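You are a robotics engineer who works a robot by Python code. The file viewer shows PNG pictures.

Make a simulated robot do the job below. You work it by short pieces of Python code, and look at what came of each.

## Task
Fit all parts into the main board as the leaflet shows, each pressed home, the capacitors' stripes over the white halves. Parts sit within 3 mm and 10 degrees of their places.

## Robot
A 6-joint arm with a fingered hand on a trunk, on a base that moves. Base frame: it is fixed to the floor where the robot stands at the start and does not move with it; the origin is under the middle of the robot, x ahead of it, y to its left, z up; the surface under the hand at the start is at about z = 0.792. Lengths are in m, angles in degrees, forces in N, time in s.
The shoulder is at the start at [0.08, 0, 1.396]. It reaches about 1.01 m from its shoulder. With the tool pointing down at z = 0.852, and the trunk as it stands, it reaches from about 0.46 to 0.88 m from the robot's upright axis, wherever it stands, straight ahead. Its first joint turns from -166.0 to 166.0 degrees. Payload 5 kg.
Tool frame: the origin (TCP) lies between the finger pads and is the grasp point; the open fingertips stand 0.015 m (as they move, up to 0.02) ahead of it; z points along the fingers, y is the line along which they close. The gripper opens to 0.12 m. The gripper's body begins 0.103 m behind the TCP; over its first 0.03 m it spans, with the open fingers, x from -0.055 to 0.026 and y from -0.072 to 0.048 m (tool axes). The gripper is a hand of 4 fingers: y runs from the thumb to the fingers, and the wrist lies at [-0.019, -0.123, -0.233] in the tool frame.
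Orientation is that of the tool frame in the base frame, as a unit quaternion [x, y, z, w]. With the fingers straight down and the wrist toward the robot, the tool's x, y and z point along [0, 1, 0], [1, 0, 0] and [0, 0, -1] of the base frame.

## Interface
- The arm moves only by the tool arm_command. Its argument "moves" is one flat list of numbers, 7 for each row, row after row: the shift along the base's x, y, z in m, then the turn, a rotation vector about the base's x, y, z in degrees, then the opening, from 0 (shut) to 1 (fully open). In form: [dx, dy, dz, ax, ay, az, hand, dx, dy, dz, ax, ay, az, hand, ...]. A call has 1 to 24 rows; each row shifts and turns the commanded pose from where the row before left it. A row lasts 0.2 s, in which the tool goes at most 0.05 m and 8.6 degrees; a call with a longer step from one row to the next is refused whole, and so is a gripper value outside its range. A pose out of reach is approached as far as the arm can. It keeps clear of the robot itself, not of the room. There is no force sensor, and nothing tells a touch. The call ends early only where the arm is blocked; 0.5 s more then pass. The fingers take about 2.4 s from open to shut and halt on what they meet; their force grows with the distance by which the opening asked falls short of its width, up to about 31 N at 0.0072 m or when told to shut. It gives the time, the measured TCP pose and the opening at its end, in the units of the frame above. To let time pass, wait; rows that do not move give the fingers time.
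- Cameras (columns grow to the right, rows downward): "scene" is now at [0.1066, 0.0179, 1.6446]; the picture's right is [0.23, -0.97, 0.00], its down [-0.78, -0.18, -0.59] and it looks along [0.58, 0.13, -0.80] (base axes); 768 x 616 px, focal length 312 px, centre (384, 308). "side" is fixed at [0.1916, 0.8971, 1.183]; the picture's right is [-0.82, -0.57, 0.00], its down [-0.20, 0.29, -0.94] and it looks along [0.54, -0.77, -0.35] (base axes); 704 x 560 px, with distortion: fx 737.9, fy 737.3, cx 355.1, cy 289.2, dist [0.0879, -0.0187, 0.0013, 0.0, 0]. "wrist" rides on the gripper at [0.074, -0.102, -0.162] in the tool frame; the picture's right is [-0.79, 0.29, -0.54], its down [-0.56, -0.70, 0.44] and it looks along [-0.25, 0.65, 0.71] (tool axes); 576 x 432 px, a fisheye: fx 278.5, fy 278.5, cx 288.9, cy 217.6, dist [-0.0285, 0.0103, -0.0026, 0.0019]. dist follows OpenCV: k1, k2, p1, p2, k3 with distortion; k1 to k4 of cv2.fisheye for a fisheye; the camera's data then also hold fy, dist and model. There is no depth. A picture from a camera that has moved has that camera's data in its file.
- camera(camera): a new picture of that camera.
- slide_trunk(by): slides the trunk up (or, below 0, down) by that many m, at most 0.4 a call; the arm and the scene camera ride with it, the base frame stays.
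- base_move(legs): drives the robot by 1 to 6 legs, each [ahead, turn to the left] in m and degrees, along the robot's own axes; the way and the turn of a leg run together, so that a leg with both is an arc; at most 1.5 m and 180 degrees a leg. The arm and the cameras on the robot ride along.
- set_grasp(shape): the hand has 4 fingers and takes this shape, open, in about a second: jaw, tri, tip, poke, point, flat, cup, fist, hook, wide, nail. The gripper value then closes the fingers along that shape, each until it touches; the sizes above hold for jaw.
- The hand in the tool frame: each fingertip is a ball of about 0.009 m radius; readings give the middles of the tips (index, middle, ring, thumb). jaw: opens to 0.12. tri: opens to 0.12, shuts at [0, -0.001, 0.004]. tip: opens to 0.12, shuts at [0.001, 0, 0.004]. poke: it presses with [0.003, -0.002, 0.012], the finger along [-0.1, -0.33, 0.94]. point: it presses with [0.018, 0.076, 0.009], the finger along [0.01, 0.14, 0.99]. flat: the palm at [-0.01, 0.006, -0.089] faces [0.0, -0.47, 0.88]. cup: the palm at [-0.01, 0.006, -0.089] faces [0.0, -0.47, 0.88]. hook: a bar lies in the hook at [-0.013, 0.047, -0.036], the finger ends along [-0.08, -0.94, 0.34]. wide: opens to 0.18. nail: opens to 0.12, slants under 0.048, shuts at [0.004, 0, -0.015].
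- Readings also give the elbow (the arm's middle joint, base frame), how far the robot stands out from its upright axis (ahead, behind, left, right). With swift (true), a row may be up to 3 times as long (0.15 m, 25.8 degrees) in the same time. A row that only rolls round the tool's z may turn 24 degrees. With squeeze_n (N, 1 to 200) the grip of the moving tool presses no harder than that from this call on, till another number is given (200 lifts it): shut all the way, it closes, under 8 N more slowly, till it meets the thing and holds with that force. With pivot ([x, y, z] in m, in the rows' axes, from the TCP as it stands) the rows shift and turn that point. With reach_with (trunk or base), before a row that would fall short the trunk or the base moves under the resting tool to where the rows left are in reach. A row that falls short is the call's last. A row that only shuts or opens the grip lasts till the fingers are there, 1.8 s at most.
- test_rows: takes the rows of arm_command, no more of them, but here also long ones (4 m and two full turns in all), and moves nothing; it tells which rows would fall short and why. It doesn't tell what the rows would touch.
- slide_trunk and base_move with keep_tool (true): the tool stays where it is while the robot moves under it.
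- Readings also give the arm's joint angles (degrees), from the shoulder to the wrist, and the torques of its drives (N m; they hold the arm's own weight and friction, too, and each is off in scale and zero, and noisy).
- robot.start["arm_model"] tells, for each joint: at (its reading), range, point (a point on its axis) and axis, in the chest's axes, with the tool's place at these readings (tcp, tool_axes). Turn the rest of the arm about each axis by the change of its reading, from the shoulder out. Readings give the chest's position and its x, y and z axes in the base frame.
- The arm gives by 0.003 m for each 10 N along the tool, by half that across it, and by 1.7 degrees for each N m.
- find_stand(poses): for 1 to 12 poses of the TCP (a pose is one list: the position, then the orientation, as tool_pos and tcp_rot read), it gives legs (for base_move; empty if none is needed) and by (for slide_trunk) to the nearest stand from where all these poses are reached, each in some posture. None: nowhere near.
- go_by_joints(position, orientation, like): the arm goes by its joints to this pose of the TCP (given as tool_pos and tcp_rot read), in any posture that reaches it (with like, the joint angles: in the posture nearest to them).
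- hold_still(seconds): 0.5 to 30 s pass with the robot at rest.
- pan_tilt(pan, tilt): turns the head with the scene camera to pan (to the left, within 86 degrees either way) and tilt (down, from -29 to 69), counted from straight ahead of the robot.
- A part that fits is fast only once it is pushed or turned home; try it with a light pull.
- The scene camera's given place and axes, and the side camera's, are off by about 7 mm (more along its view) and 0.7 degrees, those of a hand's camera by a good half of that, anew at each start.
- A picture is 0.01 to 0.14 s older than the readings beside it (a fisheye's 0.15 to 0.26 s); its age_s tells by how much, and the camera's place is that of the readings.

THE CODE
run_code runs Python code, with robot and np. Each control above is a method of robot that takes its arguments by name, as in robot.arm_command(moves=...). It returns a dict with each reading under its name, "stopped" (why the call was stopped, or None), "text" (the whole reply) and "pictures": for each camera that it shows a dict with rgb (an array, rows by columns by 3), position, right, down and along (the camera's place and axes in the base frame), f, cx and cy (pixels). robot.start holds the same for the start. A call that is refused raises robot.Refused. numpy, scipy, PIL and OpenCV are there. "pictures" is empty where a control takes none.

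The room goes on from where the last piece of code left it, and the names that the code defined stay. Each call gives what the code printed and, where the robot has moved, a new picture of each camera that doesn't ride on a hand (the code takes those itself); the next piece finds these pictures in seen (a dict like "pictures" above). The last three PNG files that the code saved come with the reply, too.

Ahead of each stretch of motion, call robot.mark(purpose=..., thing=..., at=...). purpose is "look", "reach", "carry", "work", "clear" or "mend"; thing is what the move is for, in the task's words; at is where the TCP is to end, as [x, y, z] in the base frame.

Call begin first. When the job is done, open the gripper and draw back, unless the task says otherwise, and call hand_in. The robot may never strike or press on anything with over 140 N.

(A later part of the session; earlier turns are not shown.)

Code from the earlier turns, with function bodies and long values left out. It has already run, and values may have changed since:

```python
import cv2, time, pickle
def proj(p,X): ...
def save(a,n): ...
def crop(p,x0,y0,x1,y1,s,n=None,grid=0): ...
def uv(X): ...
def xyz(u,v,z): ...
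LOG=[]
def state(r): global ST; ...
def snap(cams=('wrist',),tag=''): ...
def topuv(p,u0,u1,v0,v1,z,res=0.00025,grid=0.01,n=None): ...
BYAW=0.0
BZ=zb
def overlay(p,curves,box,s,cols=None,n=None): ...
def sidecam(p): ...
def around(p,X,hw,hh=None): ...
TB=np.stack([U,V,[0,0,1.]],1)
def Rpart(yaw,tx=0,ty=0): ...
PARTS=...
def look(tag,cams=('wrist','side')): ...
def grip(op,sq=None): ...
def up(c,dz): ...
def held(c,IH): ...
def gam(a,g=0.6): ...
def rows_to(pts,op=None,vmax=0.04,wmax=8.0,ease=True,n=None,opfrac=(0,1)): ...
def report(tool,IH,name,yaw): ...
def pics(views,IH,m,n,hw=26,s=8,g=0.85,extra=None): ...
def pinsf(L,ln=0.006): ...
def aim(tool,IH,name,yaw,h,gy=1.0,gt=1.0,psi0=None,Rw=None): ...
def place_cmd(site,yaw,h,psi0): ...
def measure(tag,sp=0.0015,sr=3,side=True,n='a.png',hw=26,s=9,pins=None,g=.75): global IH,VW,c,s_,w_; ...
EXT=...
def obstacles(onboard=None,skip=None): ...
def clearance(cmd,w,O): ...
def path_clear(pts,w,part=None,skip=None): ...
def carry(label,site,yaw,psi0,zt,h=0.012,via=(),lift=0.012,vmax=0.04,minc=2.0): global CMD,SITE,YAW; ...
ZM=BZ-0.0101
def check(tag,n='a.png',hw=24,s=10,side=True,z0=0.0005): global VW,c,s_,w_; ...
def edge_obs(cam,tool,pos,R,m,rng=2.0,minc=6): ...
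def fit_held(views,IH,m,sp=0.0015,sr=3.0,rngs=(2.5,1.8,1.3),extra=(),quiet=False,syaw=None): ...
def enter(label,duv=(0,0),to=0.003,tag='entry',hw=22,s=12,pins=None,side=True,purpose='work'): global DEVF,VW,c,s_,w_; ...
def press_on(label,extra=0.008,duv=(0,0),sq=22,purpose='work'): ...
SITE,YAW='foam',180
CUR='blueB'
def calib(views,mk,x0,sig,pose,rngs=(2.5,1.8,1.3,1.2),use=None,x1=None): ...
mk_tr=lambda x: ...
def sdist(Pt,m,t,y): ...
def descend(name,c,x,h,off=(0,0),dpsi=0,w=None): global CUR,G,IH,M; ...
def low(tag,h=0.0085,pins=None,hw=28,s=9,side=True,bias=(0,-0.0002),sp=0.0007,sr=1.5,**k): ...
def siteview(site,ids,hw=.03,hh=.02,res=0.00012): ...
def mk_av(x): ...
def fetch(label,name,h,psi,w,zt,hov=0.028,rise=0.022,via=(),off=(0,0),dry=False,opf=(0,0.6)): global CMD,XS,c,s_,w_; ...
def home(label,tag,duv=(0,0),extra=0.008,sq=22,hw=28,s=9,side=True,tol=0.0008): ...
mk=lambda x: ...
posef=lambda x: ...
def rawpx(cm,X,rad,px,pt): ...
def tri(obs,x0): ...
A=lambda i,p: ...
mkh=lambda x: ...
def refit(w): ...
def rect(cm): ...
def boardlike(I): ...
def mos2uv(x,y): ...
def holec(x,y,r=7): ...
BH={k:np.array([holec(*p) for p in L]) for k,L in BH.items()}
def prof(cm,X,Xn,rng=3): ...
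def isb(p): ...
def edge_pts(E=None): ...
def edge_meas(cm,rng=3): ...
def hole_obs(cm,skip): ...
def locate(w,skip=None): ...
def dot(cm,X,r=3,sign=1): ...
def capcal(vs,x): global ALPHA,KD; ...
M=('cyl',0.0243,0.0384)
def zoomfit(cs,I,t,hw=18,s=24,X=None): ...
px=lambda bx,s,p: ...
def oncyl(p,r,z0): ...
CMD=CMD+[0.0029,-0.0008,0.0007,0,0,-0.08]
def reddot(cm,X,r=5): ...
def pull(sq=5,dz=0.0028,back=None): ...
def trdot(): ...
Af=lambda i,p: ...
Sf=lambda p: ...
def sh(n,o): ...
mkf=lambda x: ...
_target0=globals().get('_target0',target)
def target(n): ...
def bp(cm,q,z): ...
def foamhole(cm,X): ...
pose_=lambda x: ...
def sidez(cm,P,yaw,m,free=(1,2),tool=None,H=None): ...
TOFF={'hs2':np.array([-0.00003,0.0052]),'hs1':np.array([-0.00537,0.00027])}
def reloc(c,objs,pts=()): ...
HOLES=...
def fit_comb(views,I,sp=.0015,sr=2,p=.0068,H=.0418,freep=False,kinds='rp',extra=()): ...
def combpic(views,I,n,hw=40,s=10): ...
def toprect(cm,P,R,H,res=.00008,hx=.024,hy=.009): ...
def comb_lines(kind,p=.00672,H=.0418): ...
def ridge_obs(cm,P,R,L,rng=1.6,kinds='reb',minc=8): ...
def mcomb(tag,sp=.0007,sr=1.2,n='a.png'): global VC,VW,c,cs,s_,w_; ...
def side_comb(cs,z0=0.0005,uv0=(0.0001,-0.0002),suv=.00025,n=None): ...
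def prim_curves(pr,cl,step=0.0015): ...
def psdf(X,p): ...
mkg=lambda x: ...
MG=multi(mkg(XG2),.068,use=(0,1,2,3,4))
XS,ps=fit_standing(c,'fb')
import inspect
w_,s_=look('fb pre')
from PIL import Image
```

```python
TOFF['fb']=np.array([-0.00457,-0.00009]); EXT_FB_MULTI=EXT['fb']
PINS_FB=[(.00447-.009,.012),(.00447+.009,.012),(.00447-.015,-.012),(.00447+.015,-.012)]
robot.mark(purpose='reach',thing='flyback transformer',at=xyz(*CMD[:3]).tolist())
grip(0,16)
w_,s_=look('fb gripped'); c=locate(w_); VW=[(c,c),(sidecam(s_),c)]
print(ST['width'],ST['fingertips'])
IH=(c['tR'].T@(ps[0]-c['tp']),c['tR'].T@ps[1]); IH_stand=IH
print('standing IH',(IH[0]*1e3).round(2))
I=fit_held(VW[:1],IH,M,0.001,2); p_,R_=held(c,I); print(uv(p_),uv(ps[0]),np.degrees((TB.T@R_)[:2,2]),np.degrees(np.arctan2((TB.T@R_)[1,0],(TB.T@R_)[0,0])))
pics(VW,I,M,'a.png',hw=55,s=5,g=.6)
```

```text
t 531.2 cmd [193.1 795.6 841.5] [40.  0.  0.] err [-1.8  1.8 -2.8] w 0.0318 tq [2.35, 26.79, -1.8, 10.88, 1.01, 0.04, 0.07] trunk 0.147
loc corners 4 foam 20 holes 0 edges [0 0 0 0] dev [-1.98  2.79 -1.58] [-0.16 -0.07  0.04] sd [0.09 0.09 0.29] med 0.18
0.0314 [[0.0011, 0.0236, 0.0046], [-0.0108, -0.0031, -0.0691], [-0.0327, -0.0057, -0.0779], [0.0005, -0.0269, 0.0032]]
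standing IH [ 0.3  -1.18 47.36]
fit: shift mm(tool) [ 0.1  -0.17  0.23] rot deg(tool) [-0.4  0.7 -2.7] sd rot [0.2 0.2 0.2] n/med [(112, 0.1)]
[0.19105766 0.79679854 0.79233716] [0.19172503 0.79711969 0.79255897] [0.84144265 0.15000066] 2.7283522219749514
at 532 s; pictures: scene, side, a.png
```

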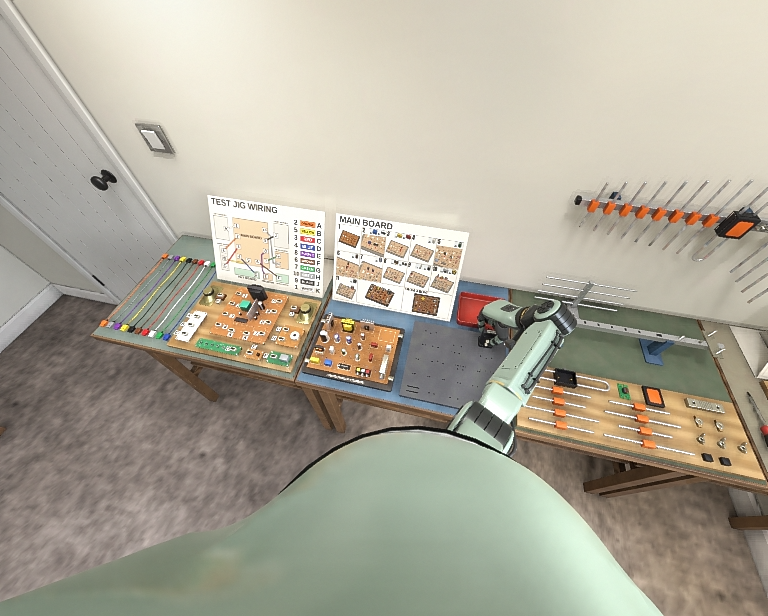

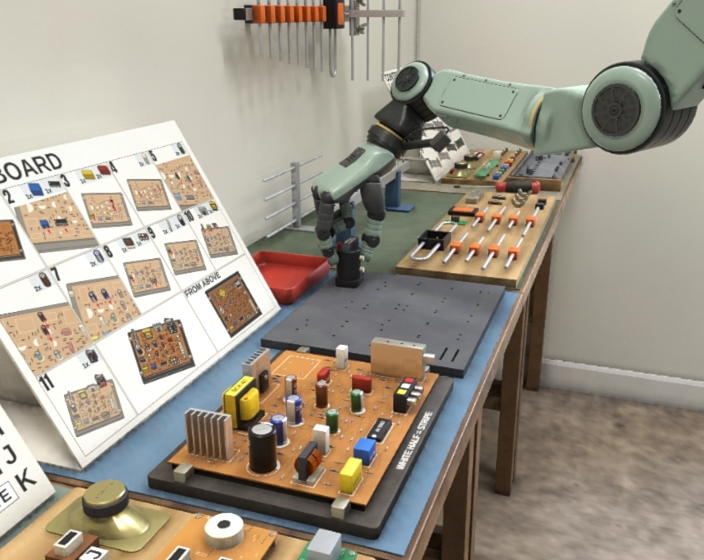

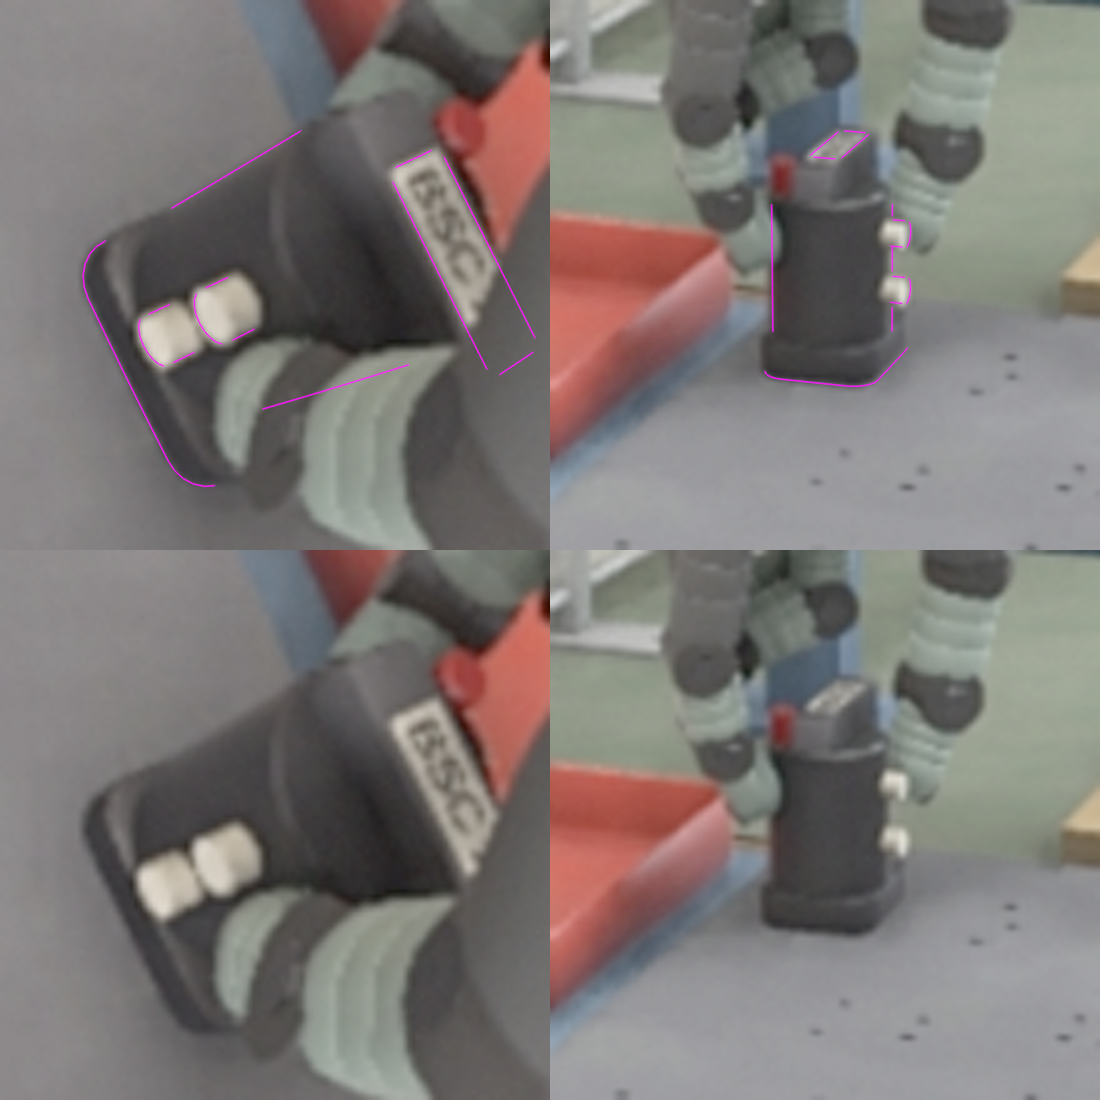

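```python
wp=[p for p in LOG if p['tag']=='fb pre' and p['cam']=='wrist'][-1]; cpre=locate(wp)
bx=around(c,ps[0]+[0,0,.03],55)
save(np.hstack([gam(crop(cpre,*bx,6),.6),gam(crop(c,*bx,6),.6)]),'a.png')
I0=(cpre['tR'].T@(ps[0]-cpre['tp']),cpre['tR'].T@ps[1]); I0f=fit_held([(cpre,cpre)],I0,M,0.001,2); p_,R_=held(cpre,I0f); print('pre',uv(p_),np.degrees((TB.T@R_)[:2,2]),np.degrees(np.arctan2((TB.T@R_)[1,0],(TB.T@R_)[0,0])))
for p in LOG:
    if p['cam']=='wrist' and any(k in p['tag'] for k in('big','trans','hs','fb','tuner')): print(p['id'],p['tag'],p['st']['width'])
print({k:v[0] for k,v in PARTS.items() if v[0][0] in('cyl','box')})
```

```text
loc corners 4 foam 20 holes 0 edges [0 0 0 0] dev [-1.99  2.75 -1.12] [-0.13 -0.09  0.05] sd [0.09 0.1  0.29] med 0.16
fit: shift mm(tool) [-0.25  0.24  0.41] rot deg(tool) [-0.2  0.7 -0.3] sd rot [0.2 0.2 0.2] n/med [(119, 0.12)]
pre [0.19120606 0.79721666 0.79215695] [0.669994   0.29336481] 0.25703958304967717
17 relay transit 0.0111
39 ic transit 0.0076
128 green1 transit 0.0079
151 brown2 transit 0.0095
266 tuner hover 0.0262
268 tuner gripped 0.0113
270 tuner over site 0.0114
272 tuner low 0.0114
276 tuner pressed 0.0109
278 tuner pulled 0.0106
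280 big hover 0.0337
282 big open 0.0337
284 big gripped 0.0189
286 big over site 0.0189
288 big low 0.0188
290 big low2 0.0188
292 big after trunk 0.0189
294 big low3 0.0189
296 big low4 0.0189
300 big pressed 0.0194
302 big pulled 0.02
324 hsA hover 0.0189
326 hsA gripped 0.0061
328 hs2 over site 0.0061
330 hs2 low 0.0061
334 hs2 pressed 0.0039
336 hs2 pulled 0.003
338 hs2 pressed2 0.0041
340 hsB hover 0.0515
342 hsB open 0.0515
344 hsB gripped 0.0365
346 hs1 over site 0.0366
348 hs1 low 0.0366
350 hs1 entry 0.0365
352 hs1 pressed 0.0339
354 hs1 pulled 0.0361
356 hs1 pressed2 0.0336
358 fb hover 0.0468
360 fb open 0.0468
362 fb pre 0.0468
364 fb gripped 0.0314
{'relay': ('box', 0.0195, 0.015, 0.016), 'yellow': ('box', 0.0245, 0.0105, 0.02), 'whiteB': ('box', 0.012, 0.0095, 0.0245), 'whiteA': ('box', 0.012, 0.0095, 0.025), 'redA': ('box', 0.0205, 0.0085, 0.0155, 0.0038), 'redB': ('box', 0.0205, 0.0085, 0.0155, 0.0038), 'ic': ('box', 0.037, 0.013, 0.004), 'greenA': ('cyl', 0.0125, 0.0203), 'greenB': ('cyl', 0.0125, 0.0203), 'brownA': ('cyl', 0.013, 0.025), 'brownB': ('cyl', 0.013, 0.025), 'blueA': ('cyl', 0.016, 0.025), 'blueB': ('cyl', 0.016, 0.0255), 'big': ('cyl', 0.0243, 0.0384), 'tuner': ('box', 0.0596, 0.014, 0.0397)}
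at 532 s; pictures: a.png
```

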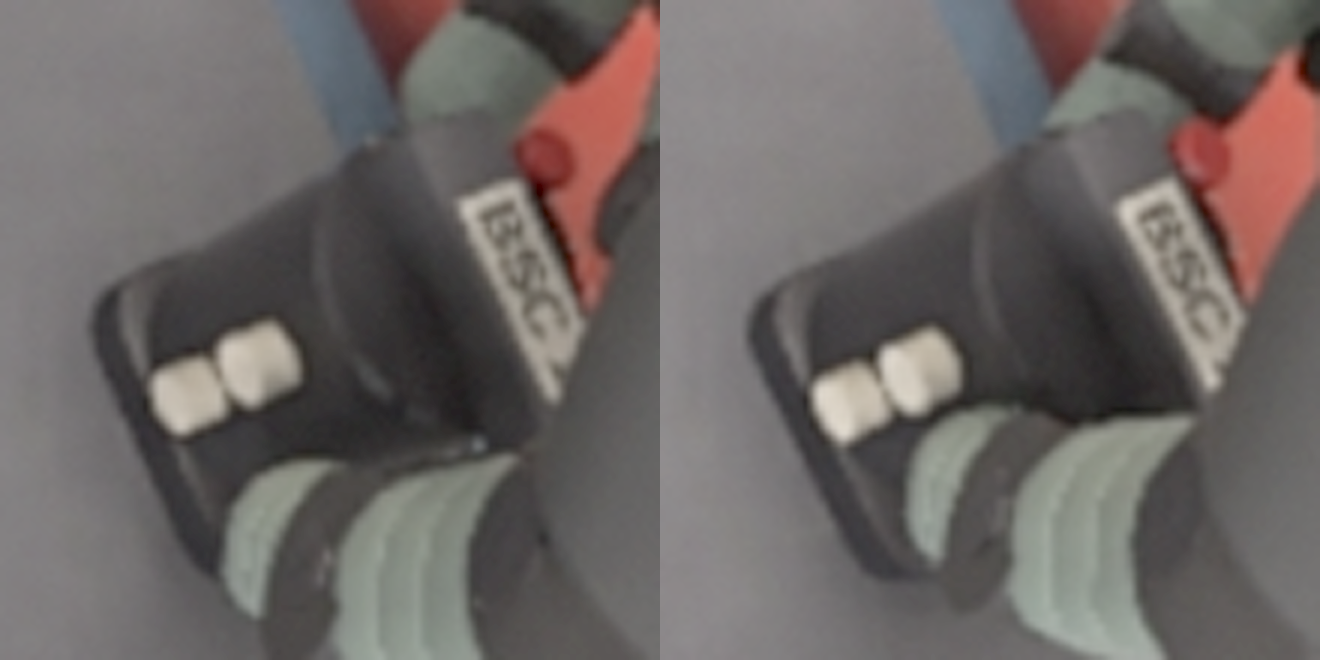

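```python
BIAS=(ps[1].T@(p_-ps[0]),ps[1].T@R_)   # fit bias while it stood still
def unbias(I):
    R=I[1]@BIAS[1].T; return I[0]-R@BIAS[0],R
IH_grip=I; IH=unbias(I); print((IH[0]*1e3).round(2))
EXT['fb']=('box',.066,.048,.068)
print(place_cmd('fb',0,0.012,40).round(4))
t=place_cmd('fb',0,-0.008,40)
rows,_,_=rows_to([up(CMD,.03),up(t,.03),t])
print(len(rows))
carry('flyback transformer','fb',0,40,0.875)
measure('fb over site',pins=PINS_FB,hw=50,s=5,g=.65)
```

```text
[ 0.67 -1.4  47.19]
[-0.1194  0.7451  0.8626 37.7203 -0.3464 -0.2447]
11
clear (np.float64(11.7), 'hsA/part') seated (np.float64(0.012476477070914734), 'hsA')
t 534.7 cmd [-119.4  745.1  862.6] [37.7 -0.3 -0.2] err [-1.3  2.5 -1.7] w 0.0311 tq [2.63, 20.28, -2.03, 11.8, 0.45, 0.94, 0.02] trunk 0.147
loc corners 0 foam 0 holes 0 edges [12 26 31 14] dev [-2.82  2.85  0.12] [-0.04  0.1   0.  ] sd [0.18 0.2  0.26] med None
w 0.0311 [[0.0011, 0.0236, 0.0046], [0.0005, -0.0269, 0.0032]]
fit: shift mm(tool) [-0.35  0.39  0.68] rot deg(tool) [-0.   0.9  0.4] sd rot [0.1 0.1 0.2] n/med [(109, 0.2), (134, 0.27)]
fb foot off mm (u,v,z) [-1.07 -0.1  12.24] yaw off -0.4 lean of axis to u,v deg [0.8 0.6]
at 535 s; pictures: scene, side, a.png
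```

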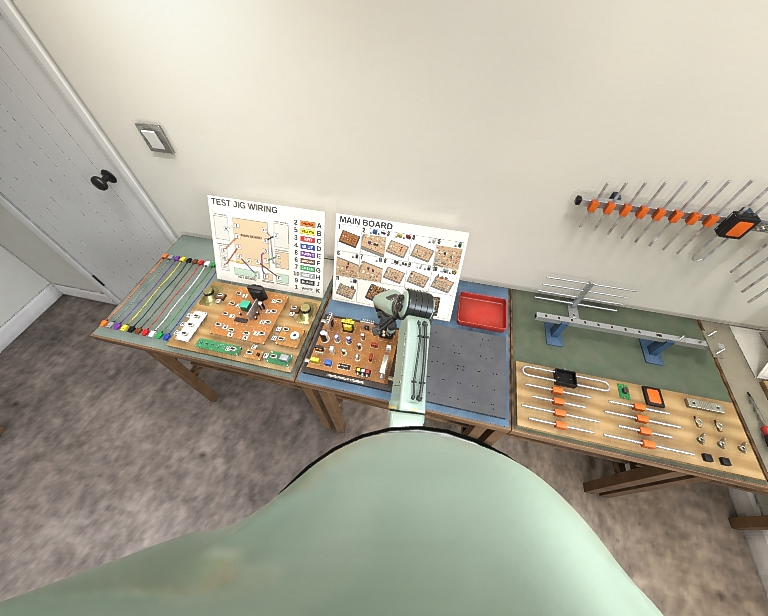

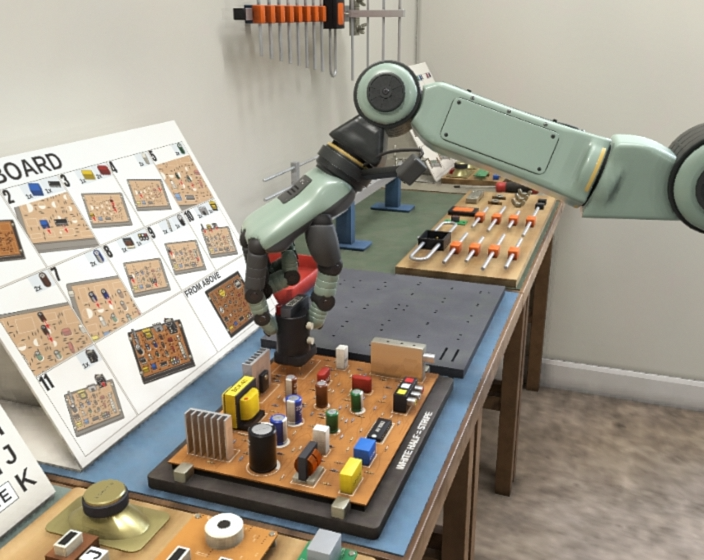

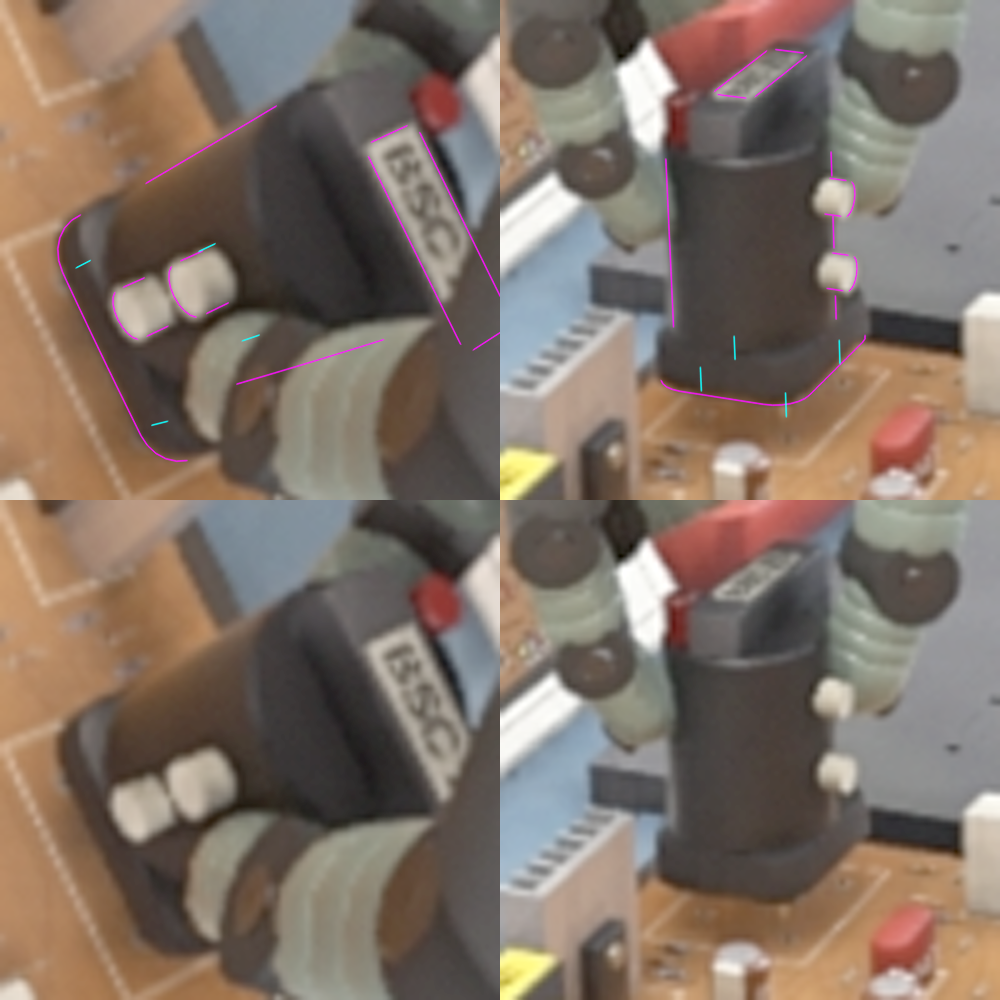

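```python
L=[s_]+[snap(('side',),'fb over site x') for i in range(5)]
av=dict(s_); av['rgb']=np.mean([p['rgb'].astype(float) for p in L],0).astype(np.uint8)
sc=sidecam(av)
a=topuv(sc,.15,.25,.75,.83,ZM,res=0.000125)
ce=np.array([.19172+.00447,.79712])
for x,y in [(-.009,.012),(.009,.012),(-.015,-.012),(.015,-.012)]:
    X=int((ce[0]+x-.15)/.000125); Y=int((.83-ce[1]-y)/.000125); cv2.circle(a,(X,Y),12,(0,255,0),1)
for h in HOLES:
    if .15<h[0]<.25 and .75<h[1]<.83: cv2.circle(a,(int((h[0]-.15)/.000125),int((.83-h[1])/.000125)),12,(255,255,0),1)
save(gam(a,.8),'a.png')
bx=around(sc,target('fb')+[0,0,.008],30)
cur=[np.array([xyz(*h,BZ),xyz(*h,BZ+.0005)]) for h in BH['fb']]
p_,R_=held(c,IH)
save(np.hstack([gam(crop(sc,*bx,12),.7),gam(overlay(sc,cur+pinsf(PINS_FB)(p_,R_),bx,12,[(0,255,0)]*4+[(0,255,255)]*4),.7)]),'b.png')
```

```text
at 535 s; pictures: a.png, b.png
```

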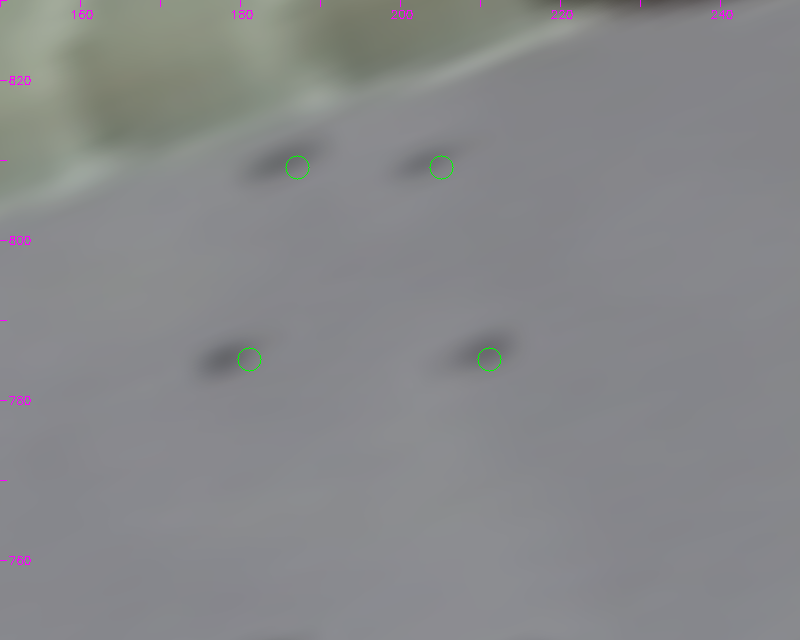

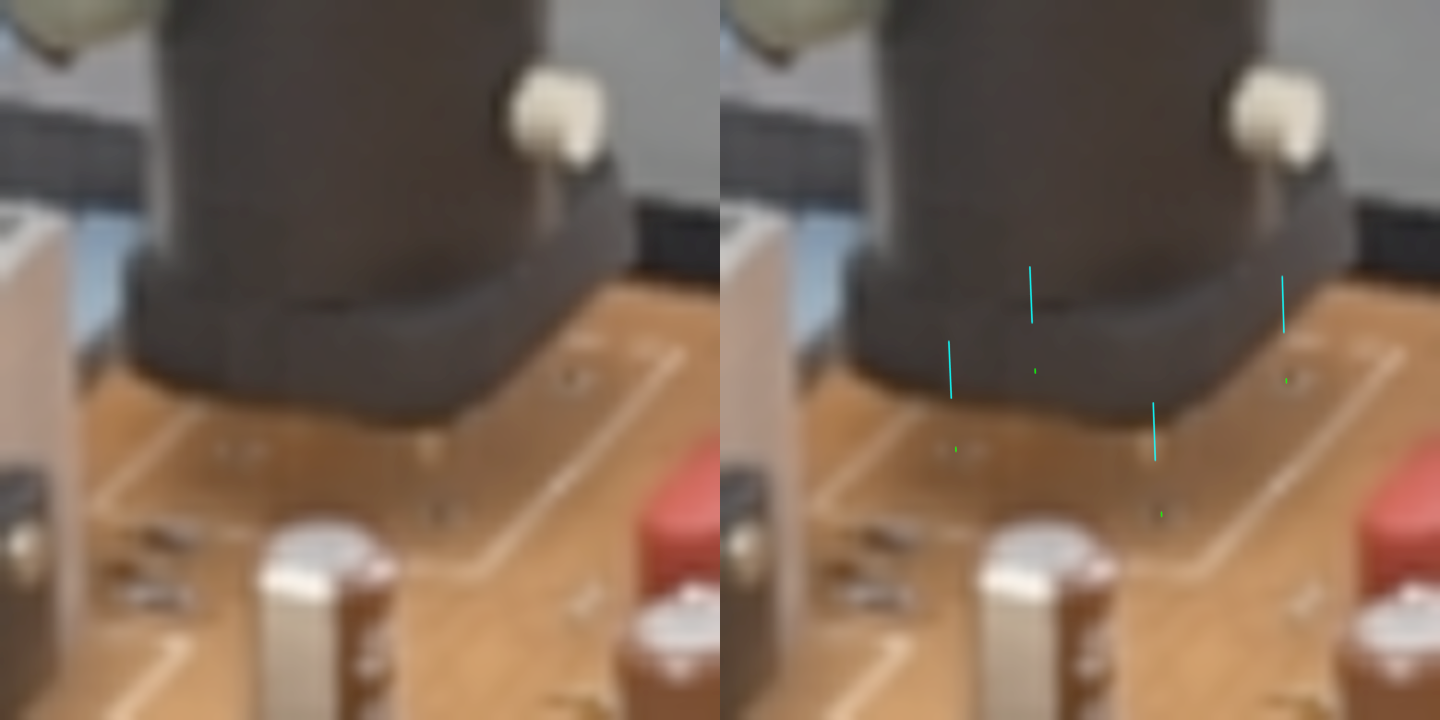

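```python
from scipy.optimize import least_squares
def darkspot(p,q,r=4):
    g=p['rgb'].astype(float).mean(2); x0,y0=int(round(q[0])),int(round(q[1])); ys,xs=np.mgrid[y0-3:y0+4,x0-r:x0+r+1]; z=g[ys,xs]
    def f(x): return (x[0]+x[1]*(xs-x0)+x[2]*(ys-y0)-x[3]*np.exp(-((xs-x[4])**2/(2*x[6]**2)+(ys-x[5])**2/(2*x[7]**2)))-z).ravel()
    s=least_squares(f,[z.mean(),0,0,20,q[0],q[1],1.2,.6],loss='soft_l1',f_scale=2); return s.x[4:6],s.x[3],s.x[6:8]
def bp(cam,px,z):
    f=lambda x:proj(cam,xyz(x[0],x[1],z))-px
    return least_squares(f,[.1,.75],x_scale=.001).x
print('known holes')
res=[]
for h in HOLES:
    if h[0]>.07 and h[1]>.66:
        q=proj(sc,xyz(*h,ZM))
        if q[0]<345: continue
        m,a_,sg=darkspot(sc,q,3)
        if a_>8: print((h*1e3).round(1),q.round(1),(m-q).round(2),round(a_),sg.round(2),((bp(sc,m,ZM)-h)*1e3).round(1)); res.append(np.r_[q,m-q])
print('fb holes')
for x,y in [(-.009,.012),(.009,.012),(-.015,-.012),(.015,-.012)]:
    h=ce+[x,y]; q=proj(sc,xyz(*h,ZM)); m,a_,sg=darkspot(sc,q+[0,.4],3); print((h*1e3).round(1),q.round(1),(m-q).round(2),round(a_),sg.round(2),((bp(sc,m,ZM)-h)*1e3).round(1))
# part in the side camera while it stood
for tag in('fb hover','fb open','fb pre'):
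    sp_=[p for p in LOG if p['tag']==tag and p['cam']=='side'][-1]; s2=sidecam(sp_)
    o=edge_obs(s2,None,ps[0],ps[1],M,2.0)
    f=lambda x:((proj(s2,ps[0]+o[:,:3]@ps[1].T)+x-o[:,3:5])*o[:,5:7]).sum(1)*o[:,7]/.4
    print(tag,'px shift of part',least_squares(f,[0,0],loss='cauchy').x.round(2),len(o))
```

```text
known holes
[117.7 698.6] [395.6 308. ] [-0.26  0.21] 57 [1.05 0.49] [-0.9  0.1]
[ 71.3 688.7] [392.5 321. ] [ 3.2  -2.47] 20 [-1.11 -0.05] [ 9.7 -1.5]
[117.6 686.5] [403.9 309.1] [-11.01   6.71] 20 [-0.55  0.1 ] [-28.8   7.2]
[133.7 686.5] [407.1 305.1] [-0.54  0.24] 43 [0.92 0.67] [-1.1  0.5]
[ 99.1 766.7] [346.1 306.6] [-0.37  0.29] 39 [0.89 0.54] [-1.2  0.1]
[123.1 766.7] [352.  300.8] [-0.56  0.43] 38 [0.76 0.71] [-1.9  0.2]
[104.1 740.7] [364.5 307.6] [-0.44  0.31] 60 [ 1.1 -0.5] [-1.3  0.2]
[118.1 740.7] [367.7 304.2] [-0.59  0.39] 42 [0.93 0.67] [-1.7  0.3]
[223.2 694.7] [418.4 284.2] [-0.61 -0.08] 47 [1.08 0.61] [0. 1.]
[233.2 694.7] [420.1 282.1] [-2.39  2.  ] 45 [-1.18 -0.6 ] [-10.   1.]
fb holes
[187.2 809.1] [340.7 283.2] [-0.95  0.33] 37 [0.94 0.69] [-1.9  0.9]
[205.2 809.1] [344.8 279.5] [-1.6  -0.06] 20 [0.57 0.05] [-0.6  2.5]
[181.2 785.1] [353.9 286.3] [-0.71  0.55] 36 [0.95 0.58] [-2.6  0.2]
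[211.2 785.1] [360.5 280. ] [-0.76  0.16] 33 [0.93 0.58] [-1.1  0.9]
fb hover px shift of part [-0.71  0.26] 152
fb open px shift of part [-0.8   0.37] 153
fb pre px shift of part [-0.82  0.38] 153
at 535 s; pictures: none, as the robot has not moved
```

```python
low('fb',h=0.0085,pins=PINS_FB,hw=50,s=5,gt=0.6,bias=(0,-0.0002))
L=[s_]+[snap(('side',),'fb low x') for i in range(5)]
av=dict(s_); av['rgb']=np.mean([p['rgb'].astype(float) for p in L],0).astype(np.uint8); av.pop('_f',None)
sc=sidecam(av); bx=around(sc,target('fb')+[0,0,.006],30)
cur=[np.array([xyz(*h,BZ),xyz(*h,BZ+.0005)]) for h in BH['fb']]
p_,R_=held(c,IH)
save(np.hstack([gam(crop(sc,*bx,12),.7),gam(overlay(sc,cur+pinsf(PINS_FB)(p_,R_),bx,12,[(0,255,0)]*4+[(0,255,255)]*4),.7)]),'b.png')
for (a,b),h in zip(PINS_FB,BH['fb']): print(((uv(p_+R_@[a,b,-.0064])-[*h,BZ])*1e3).round(2))
```

```text
t 535.9 cmd [-118.7  744.7  858.9] [38.1 -0.  -0.7] err [-2.9  2.5  0.2] w 0.0311 tq [2.58, 21.09, -1.92, 11.63, 0.47, 0.8, 0.1] trunk 0.147
loc corners 0 foam 0 holes 0 edges [10 25 31 15] dev [-2.76  2.66 -0.25] [ 0.02 -0.06  0.04] sd [0.18 0.19 0.24] med None
w 0.0311 [[0.0011, 0.0236, 0.0046], [0.0005, -0.0269, 0.0032]]
fit: shift mm(tool) [-0.03 -0.03 -0.04] rot deg(tool) [0.1 0.  0.1] sd rot [0.1 0.1 0.2] n/med [(109, 0.2), (134, 0.29)]
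fb foot off mm (u,v,z) [ 0.25 -0.4   8.18] yaw off -0.0 lean of axis to u,v deg [0.2 0.2]
[ 0.23 -0.56  1.74]
[ 0.32 -0.52  1.7 ]
[ 0.13 -0.48  1.86]
[ 0.15 -0.6   1.78]
at 536 s; pictures: scene, side, a.png, b.png
```

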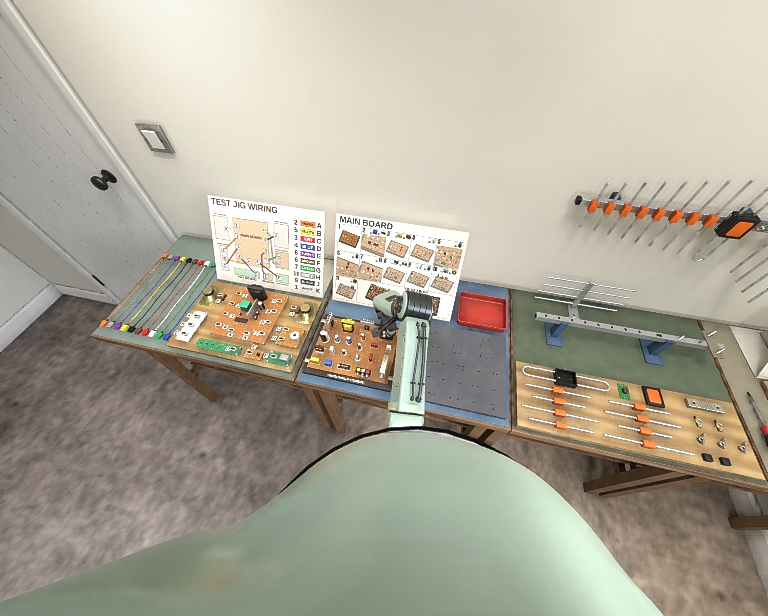

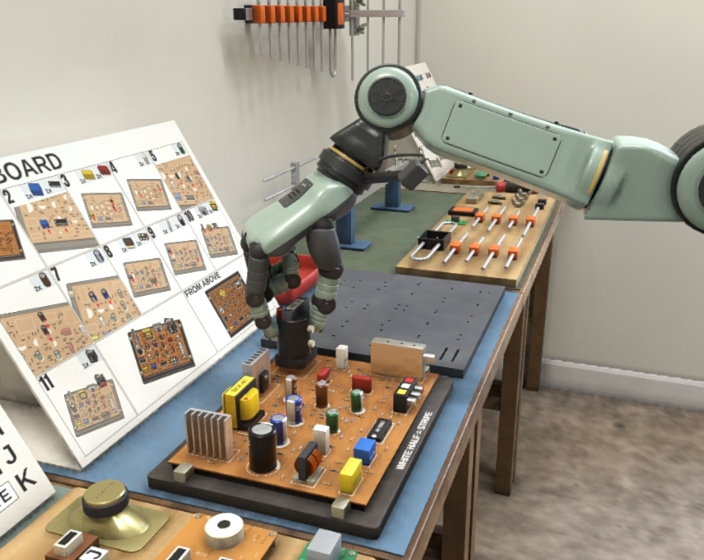

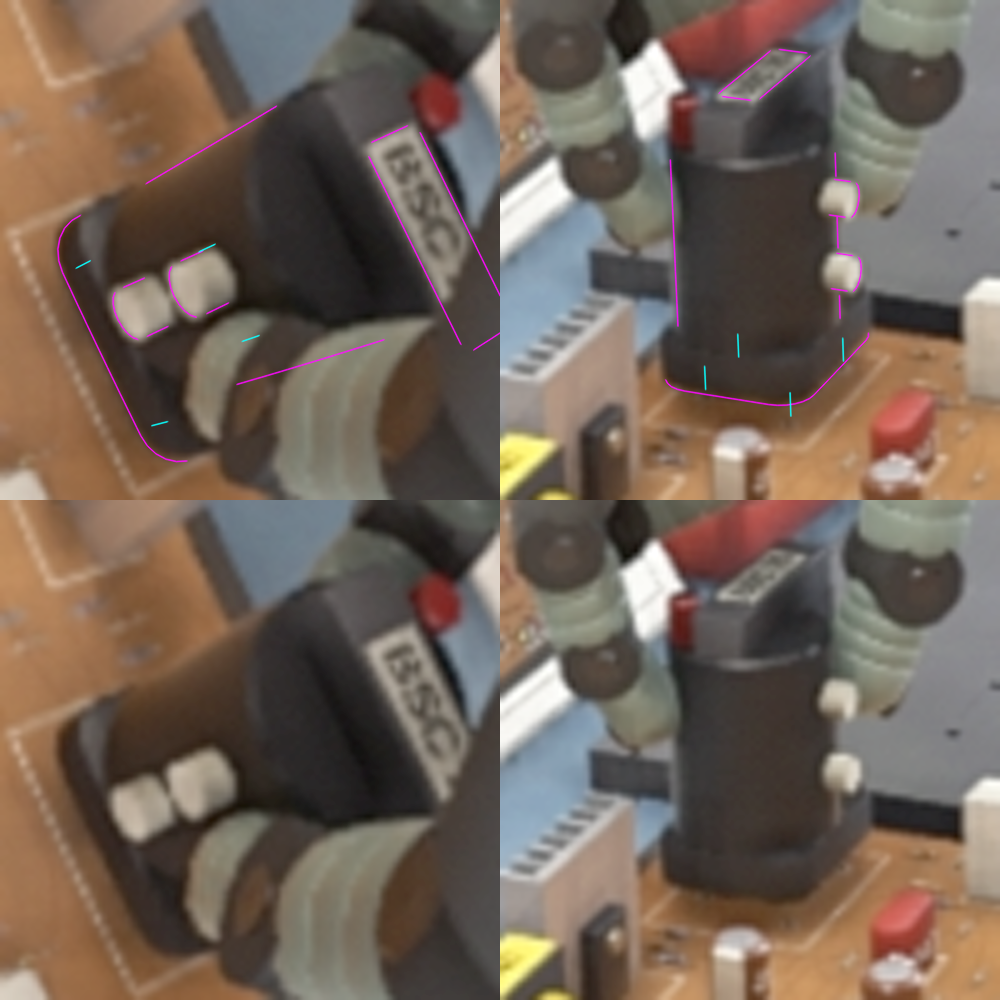

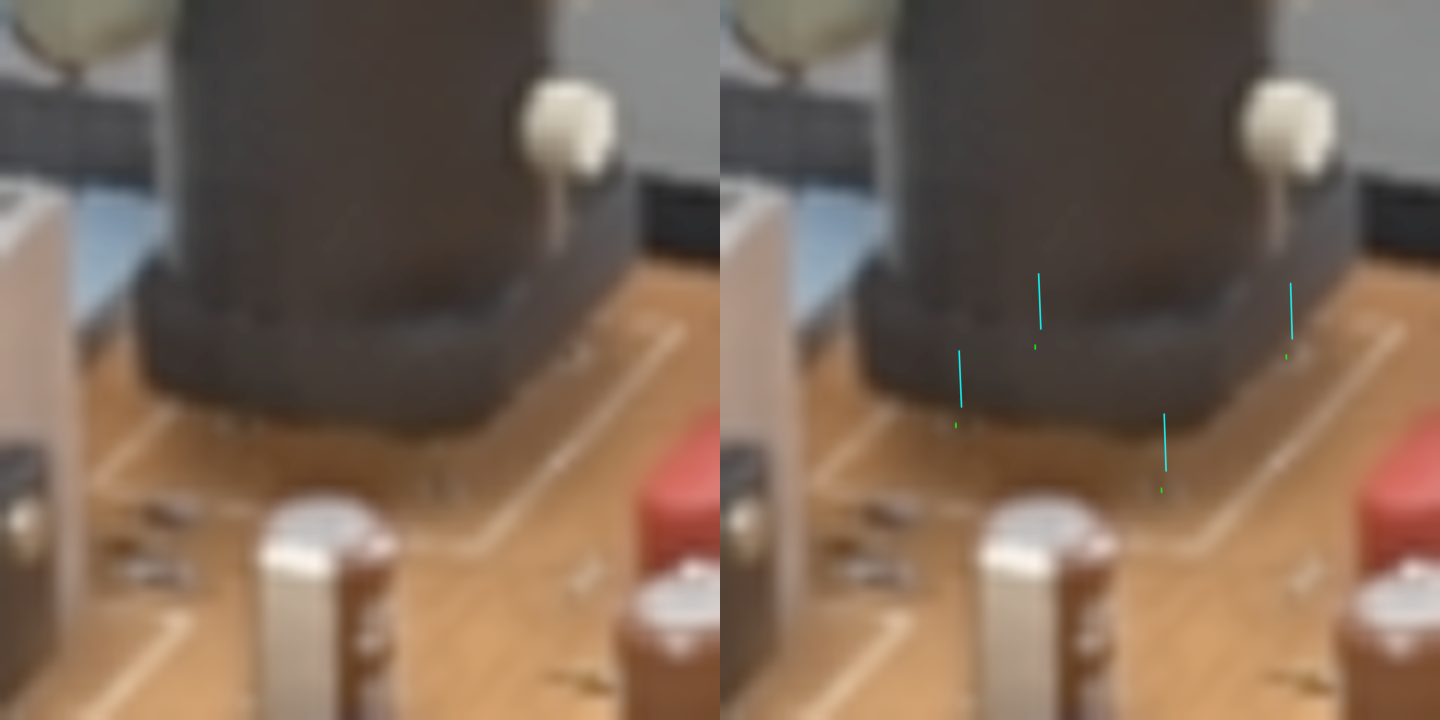

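```python
enter('flyback transformer',duv=(0,0.0001),to=0.0022,pins=PINS_FB,hw=50,s=5,tag='fb entry')
```

```text
t 537.0 cmd [-118.7  744.8  852.9] [38.1 -0.  -0.7] err [-1.9  2.9  1.3] w 0.0312 tq [2.03, 18.1, -1.72, 9.98, 0.07, 0.65, -0.01] trunk 0.147
loc corners 0 foam 0 holes 0 edges [ 4 28 31 14] dev [-2.5   2.81  2.19] [ 0.02 -0.02 -0.  ] sd [0.17 0.19 0.24] med None
fit: shift mm(tool) [ 0.1  -0.11 -0.48] rot deg(tool) [ 0.2 -0.3  0.4] sd rot [0.1 0.1 0.2] n/med [(109, 0.17), (134, 0.34)]
fb foot off mm (u,v,z) [ 0.74 -0.25  5.11] yaw off -0.5 lean of axis to u,v deg [-0.1  0.2]
load ~ 8.1 [[0.0011, 0.0236, 0.0046], [0.0005, -0.0269, 0.0032]]
at 537 s; pictures: scene, side, a.png
```

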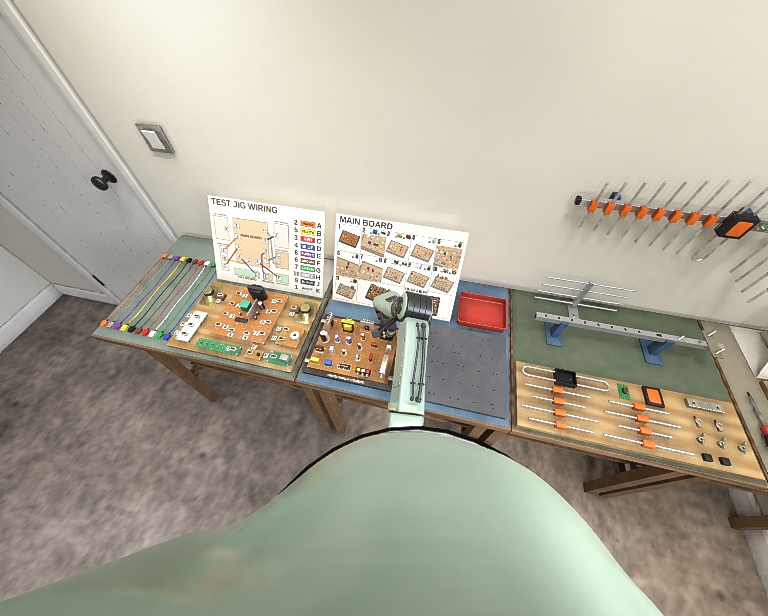

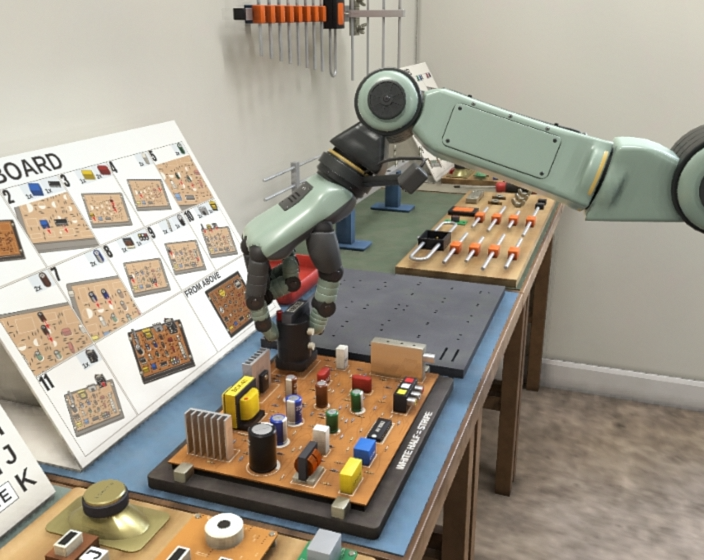

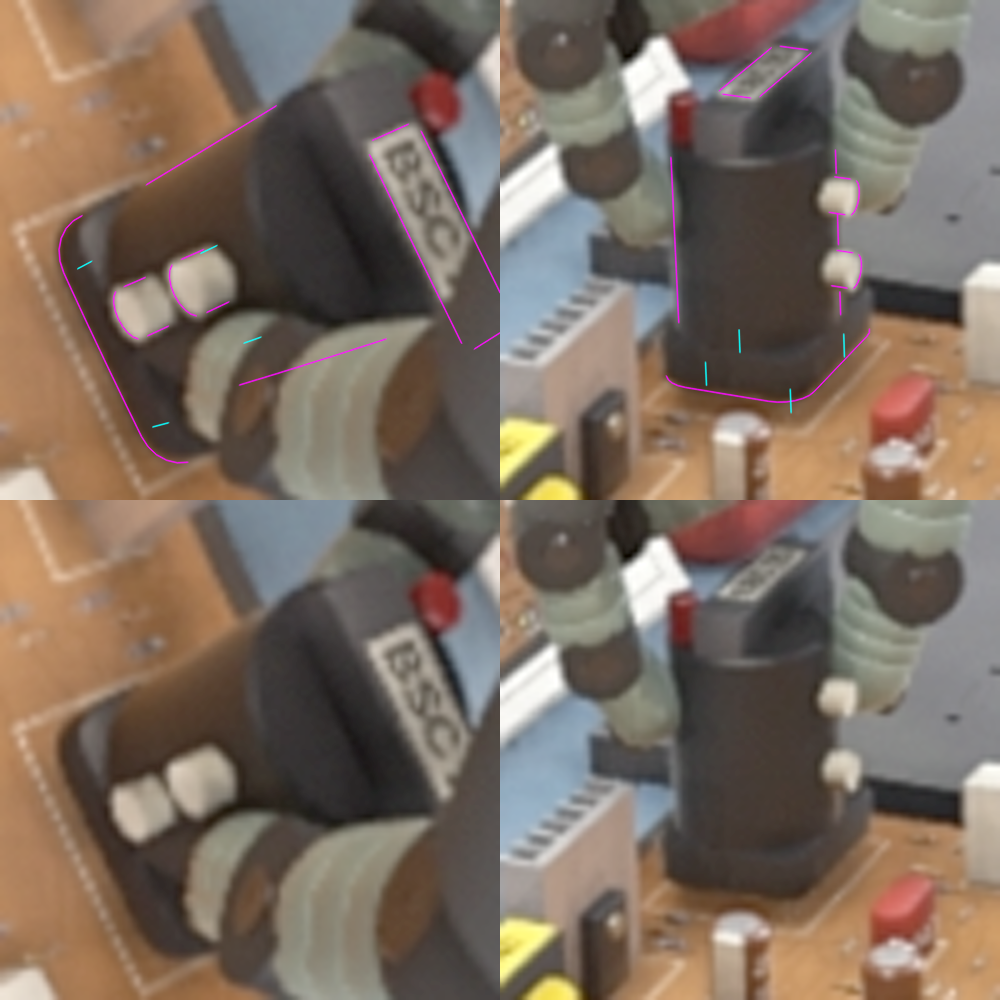

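```python
press_on('flyback transformer',extra=0.0085,duv=(0,-0.0014),sq=23)
def fbcheck(tag,n='a.png'):
    global I
    x=check(tag,n=None); print([ST['fingertips'][i] for i in(0,3)])
    I=(c['tR'].T@(target(SITE)+xyz(*x)-c['tp']),c['tR'].T@Rpart(YAW+BYAW)); I=fit_held(VW,I,M,0.001,2); out=report(c,I,SITE,YAW)
    p_,R_=held(c,I); print('corner heights',[round((uv(p_+R_@[a,b,0])[2]-BZ)*1e3,2) for a,b in PINS_FB])
    pics(VW,I,M,n,hw=50,s=5,g=.65); return out
fbcheck('fb pressed')
```

```text
t 538.5 cmd [-118.7  743.4  842.2] [38.1 -0.  -0.7] err [-1.8  3.6  7.6] w 0.0311 tq [1.98, 13.04, -1.91, 6.08, -0.19, -0.08, -0.1] trunk 0.147
loc corners 0 foam 0 holes 0 edges [ 0 29 30 14] dev [-2.35  4.13  7.33] [ 0.01  0.02 -0.04] sd [0.17 0.18 0.24] med None
w 0.0311 load N ~ 25.2 tool over board 46.9 foot if unmoved [ 0.6 -0.2 -0.9]
fb seat mm [ 0.36 -0.32  0.18] [109, 130]
[[0.0011, 0.0236, 0.0046], [0.0007, -0.026, 0.0033]]
fit: shift mm(tool) [-0.16  0.09  0.1 ] rot deg(tool) [0.3 0.4 0.2] sd rot [0.1 0.1 0.2] n/med [(112, 0.16), (134, 0.31)]
fb foot off mm (u,v,z) [ 0.34 -0.55  0.08] yaw off -0.2 lean of axis to u,v deg [0.1 0.5]
corner heights [np.float64(-0.01), np.float64(-0.05), np.float64(0.2), np.float64(0.14)]
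at 539 s; pictures: scene, side, a.png
```

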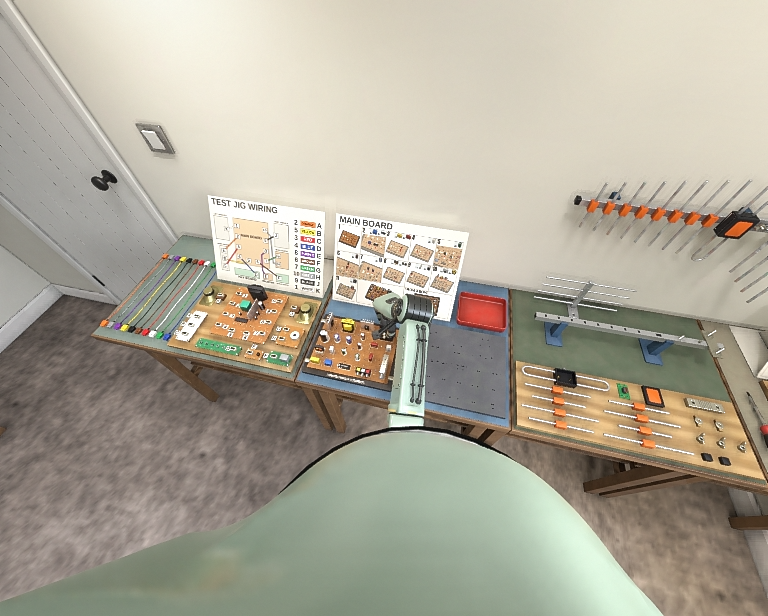

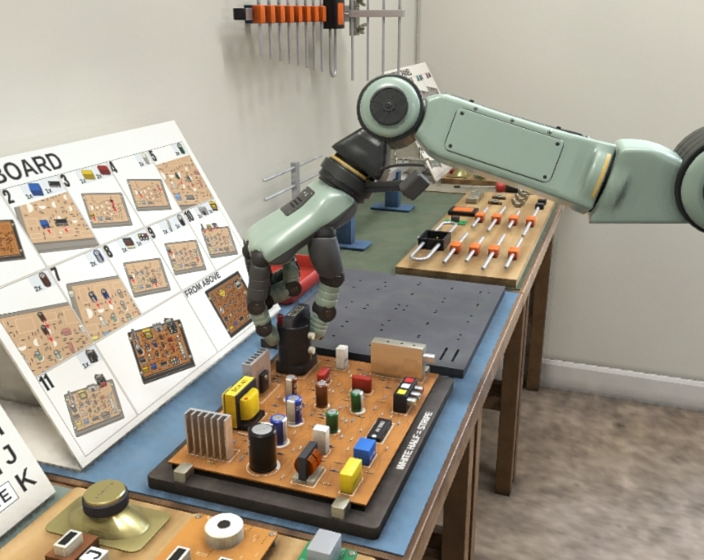

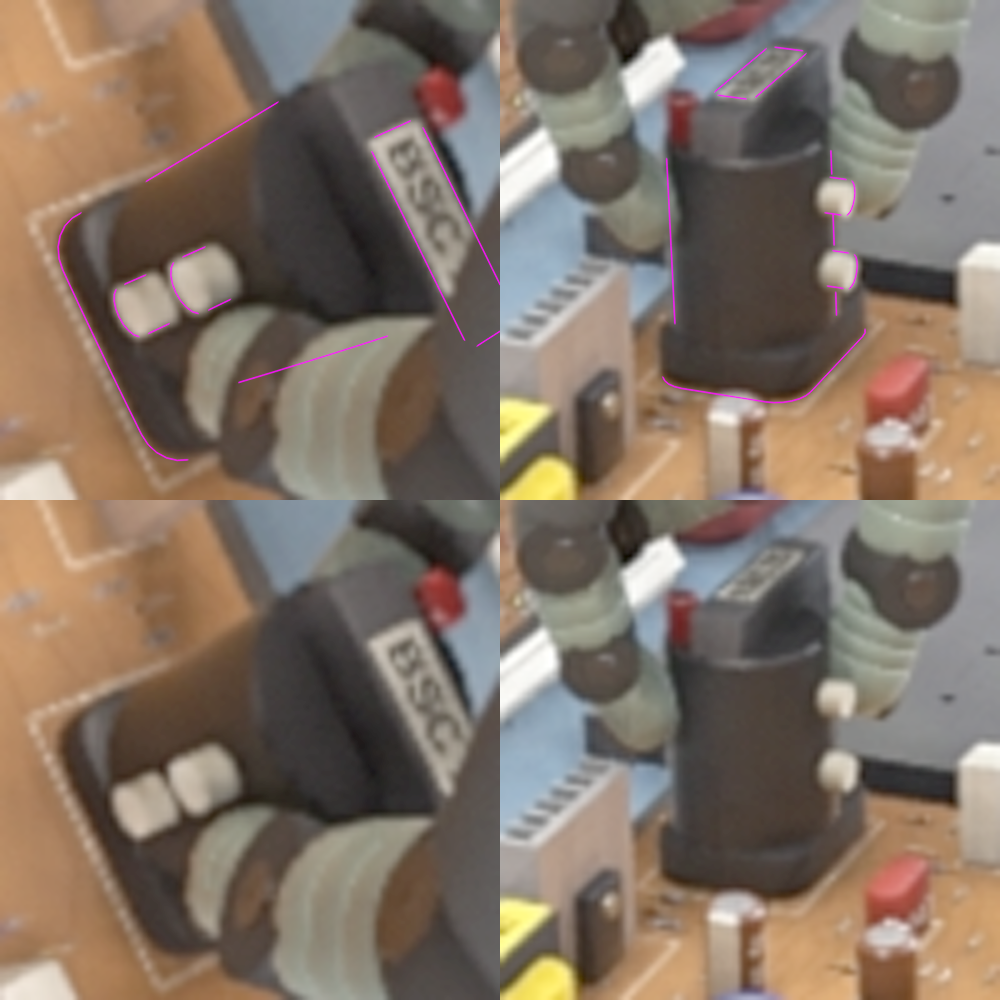

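```python
pull(dz=0.0025)
fbcheck('fb pulled')
```

```text
t 540.7 cmd [-118.4  744.6  852.9] [38.1 -0.  -0.7] err [-2.9  1.8 -2.9] w 0.0304 tq [1.87, 22.22, -1.84, 12.34, 0.68, 0.93, 0.18] trunk 0.147
loc corners 0 foam 0 holes 0 edges [ 9 24 31 15] dev [-2.73  2.82 -1.79] [ 0.01 -0.04  0.07] sd [0.16 0.18 0.24] med None
w 0.0324 load N ~ -5.1 tool over board 48.4 foot if unmoved [ 0.6 -0.4  0.6]
fb seat mm [ 0.52 -0.55 -0.03] [111, 131]
[[0.0006, 0.0241, 0.0054], [0.0007, -0.0278, 0.0038]]
fit: shift mm(tool) [-0.06 -0.02 -0.01] rot deg(tool) [0.  0.2 0.2] sd rot [0.1 0.1 0.2] n/med [(112, 0.14), (137, 0.28)]
fb foot off mm (u,v,z) [ 0.47 -0.65 -0.02] yaw off -0.2 lean of axis to u,v deg [0.1 0.2]
corner heights [np.float64(-0.04), np.float64(-0.08), np.float64(0.04), np.float64(-0.03)]
at 541 s; pictures: scene, side, a.png
```

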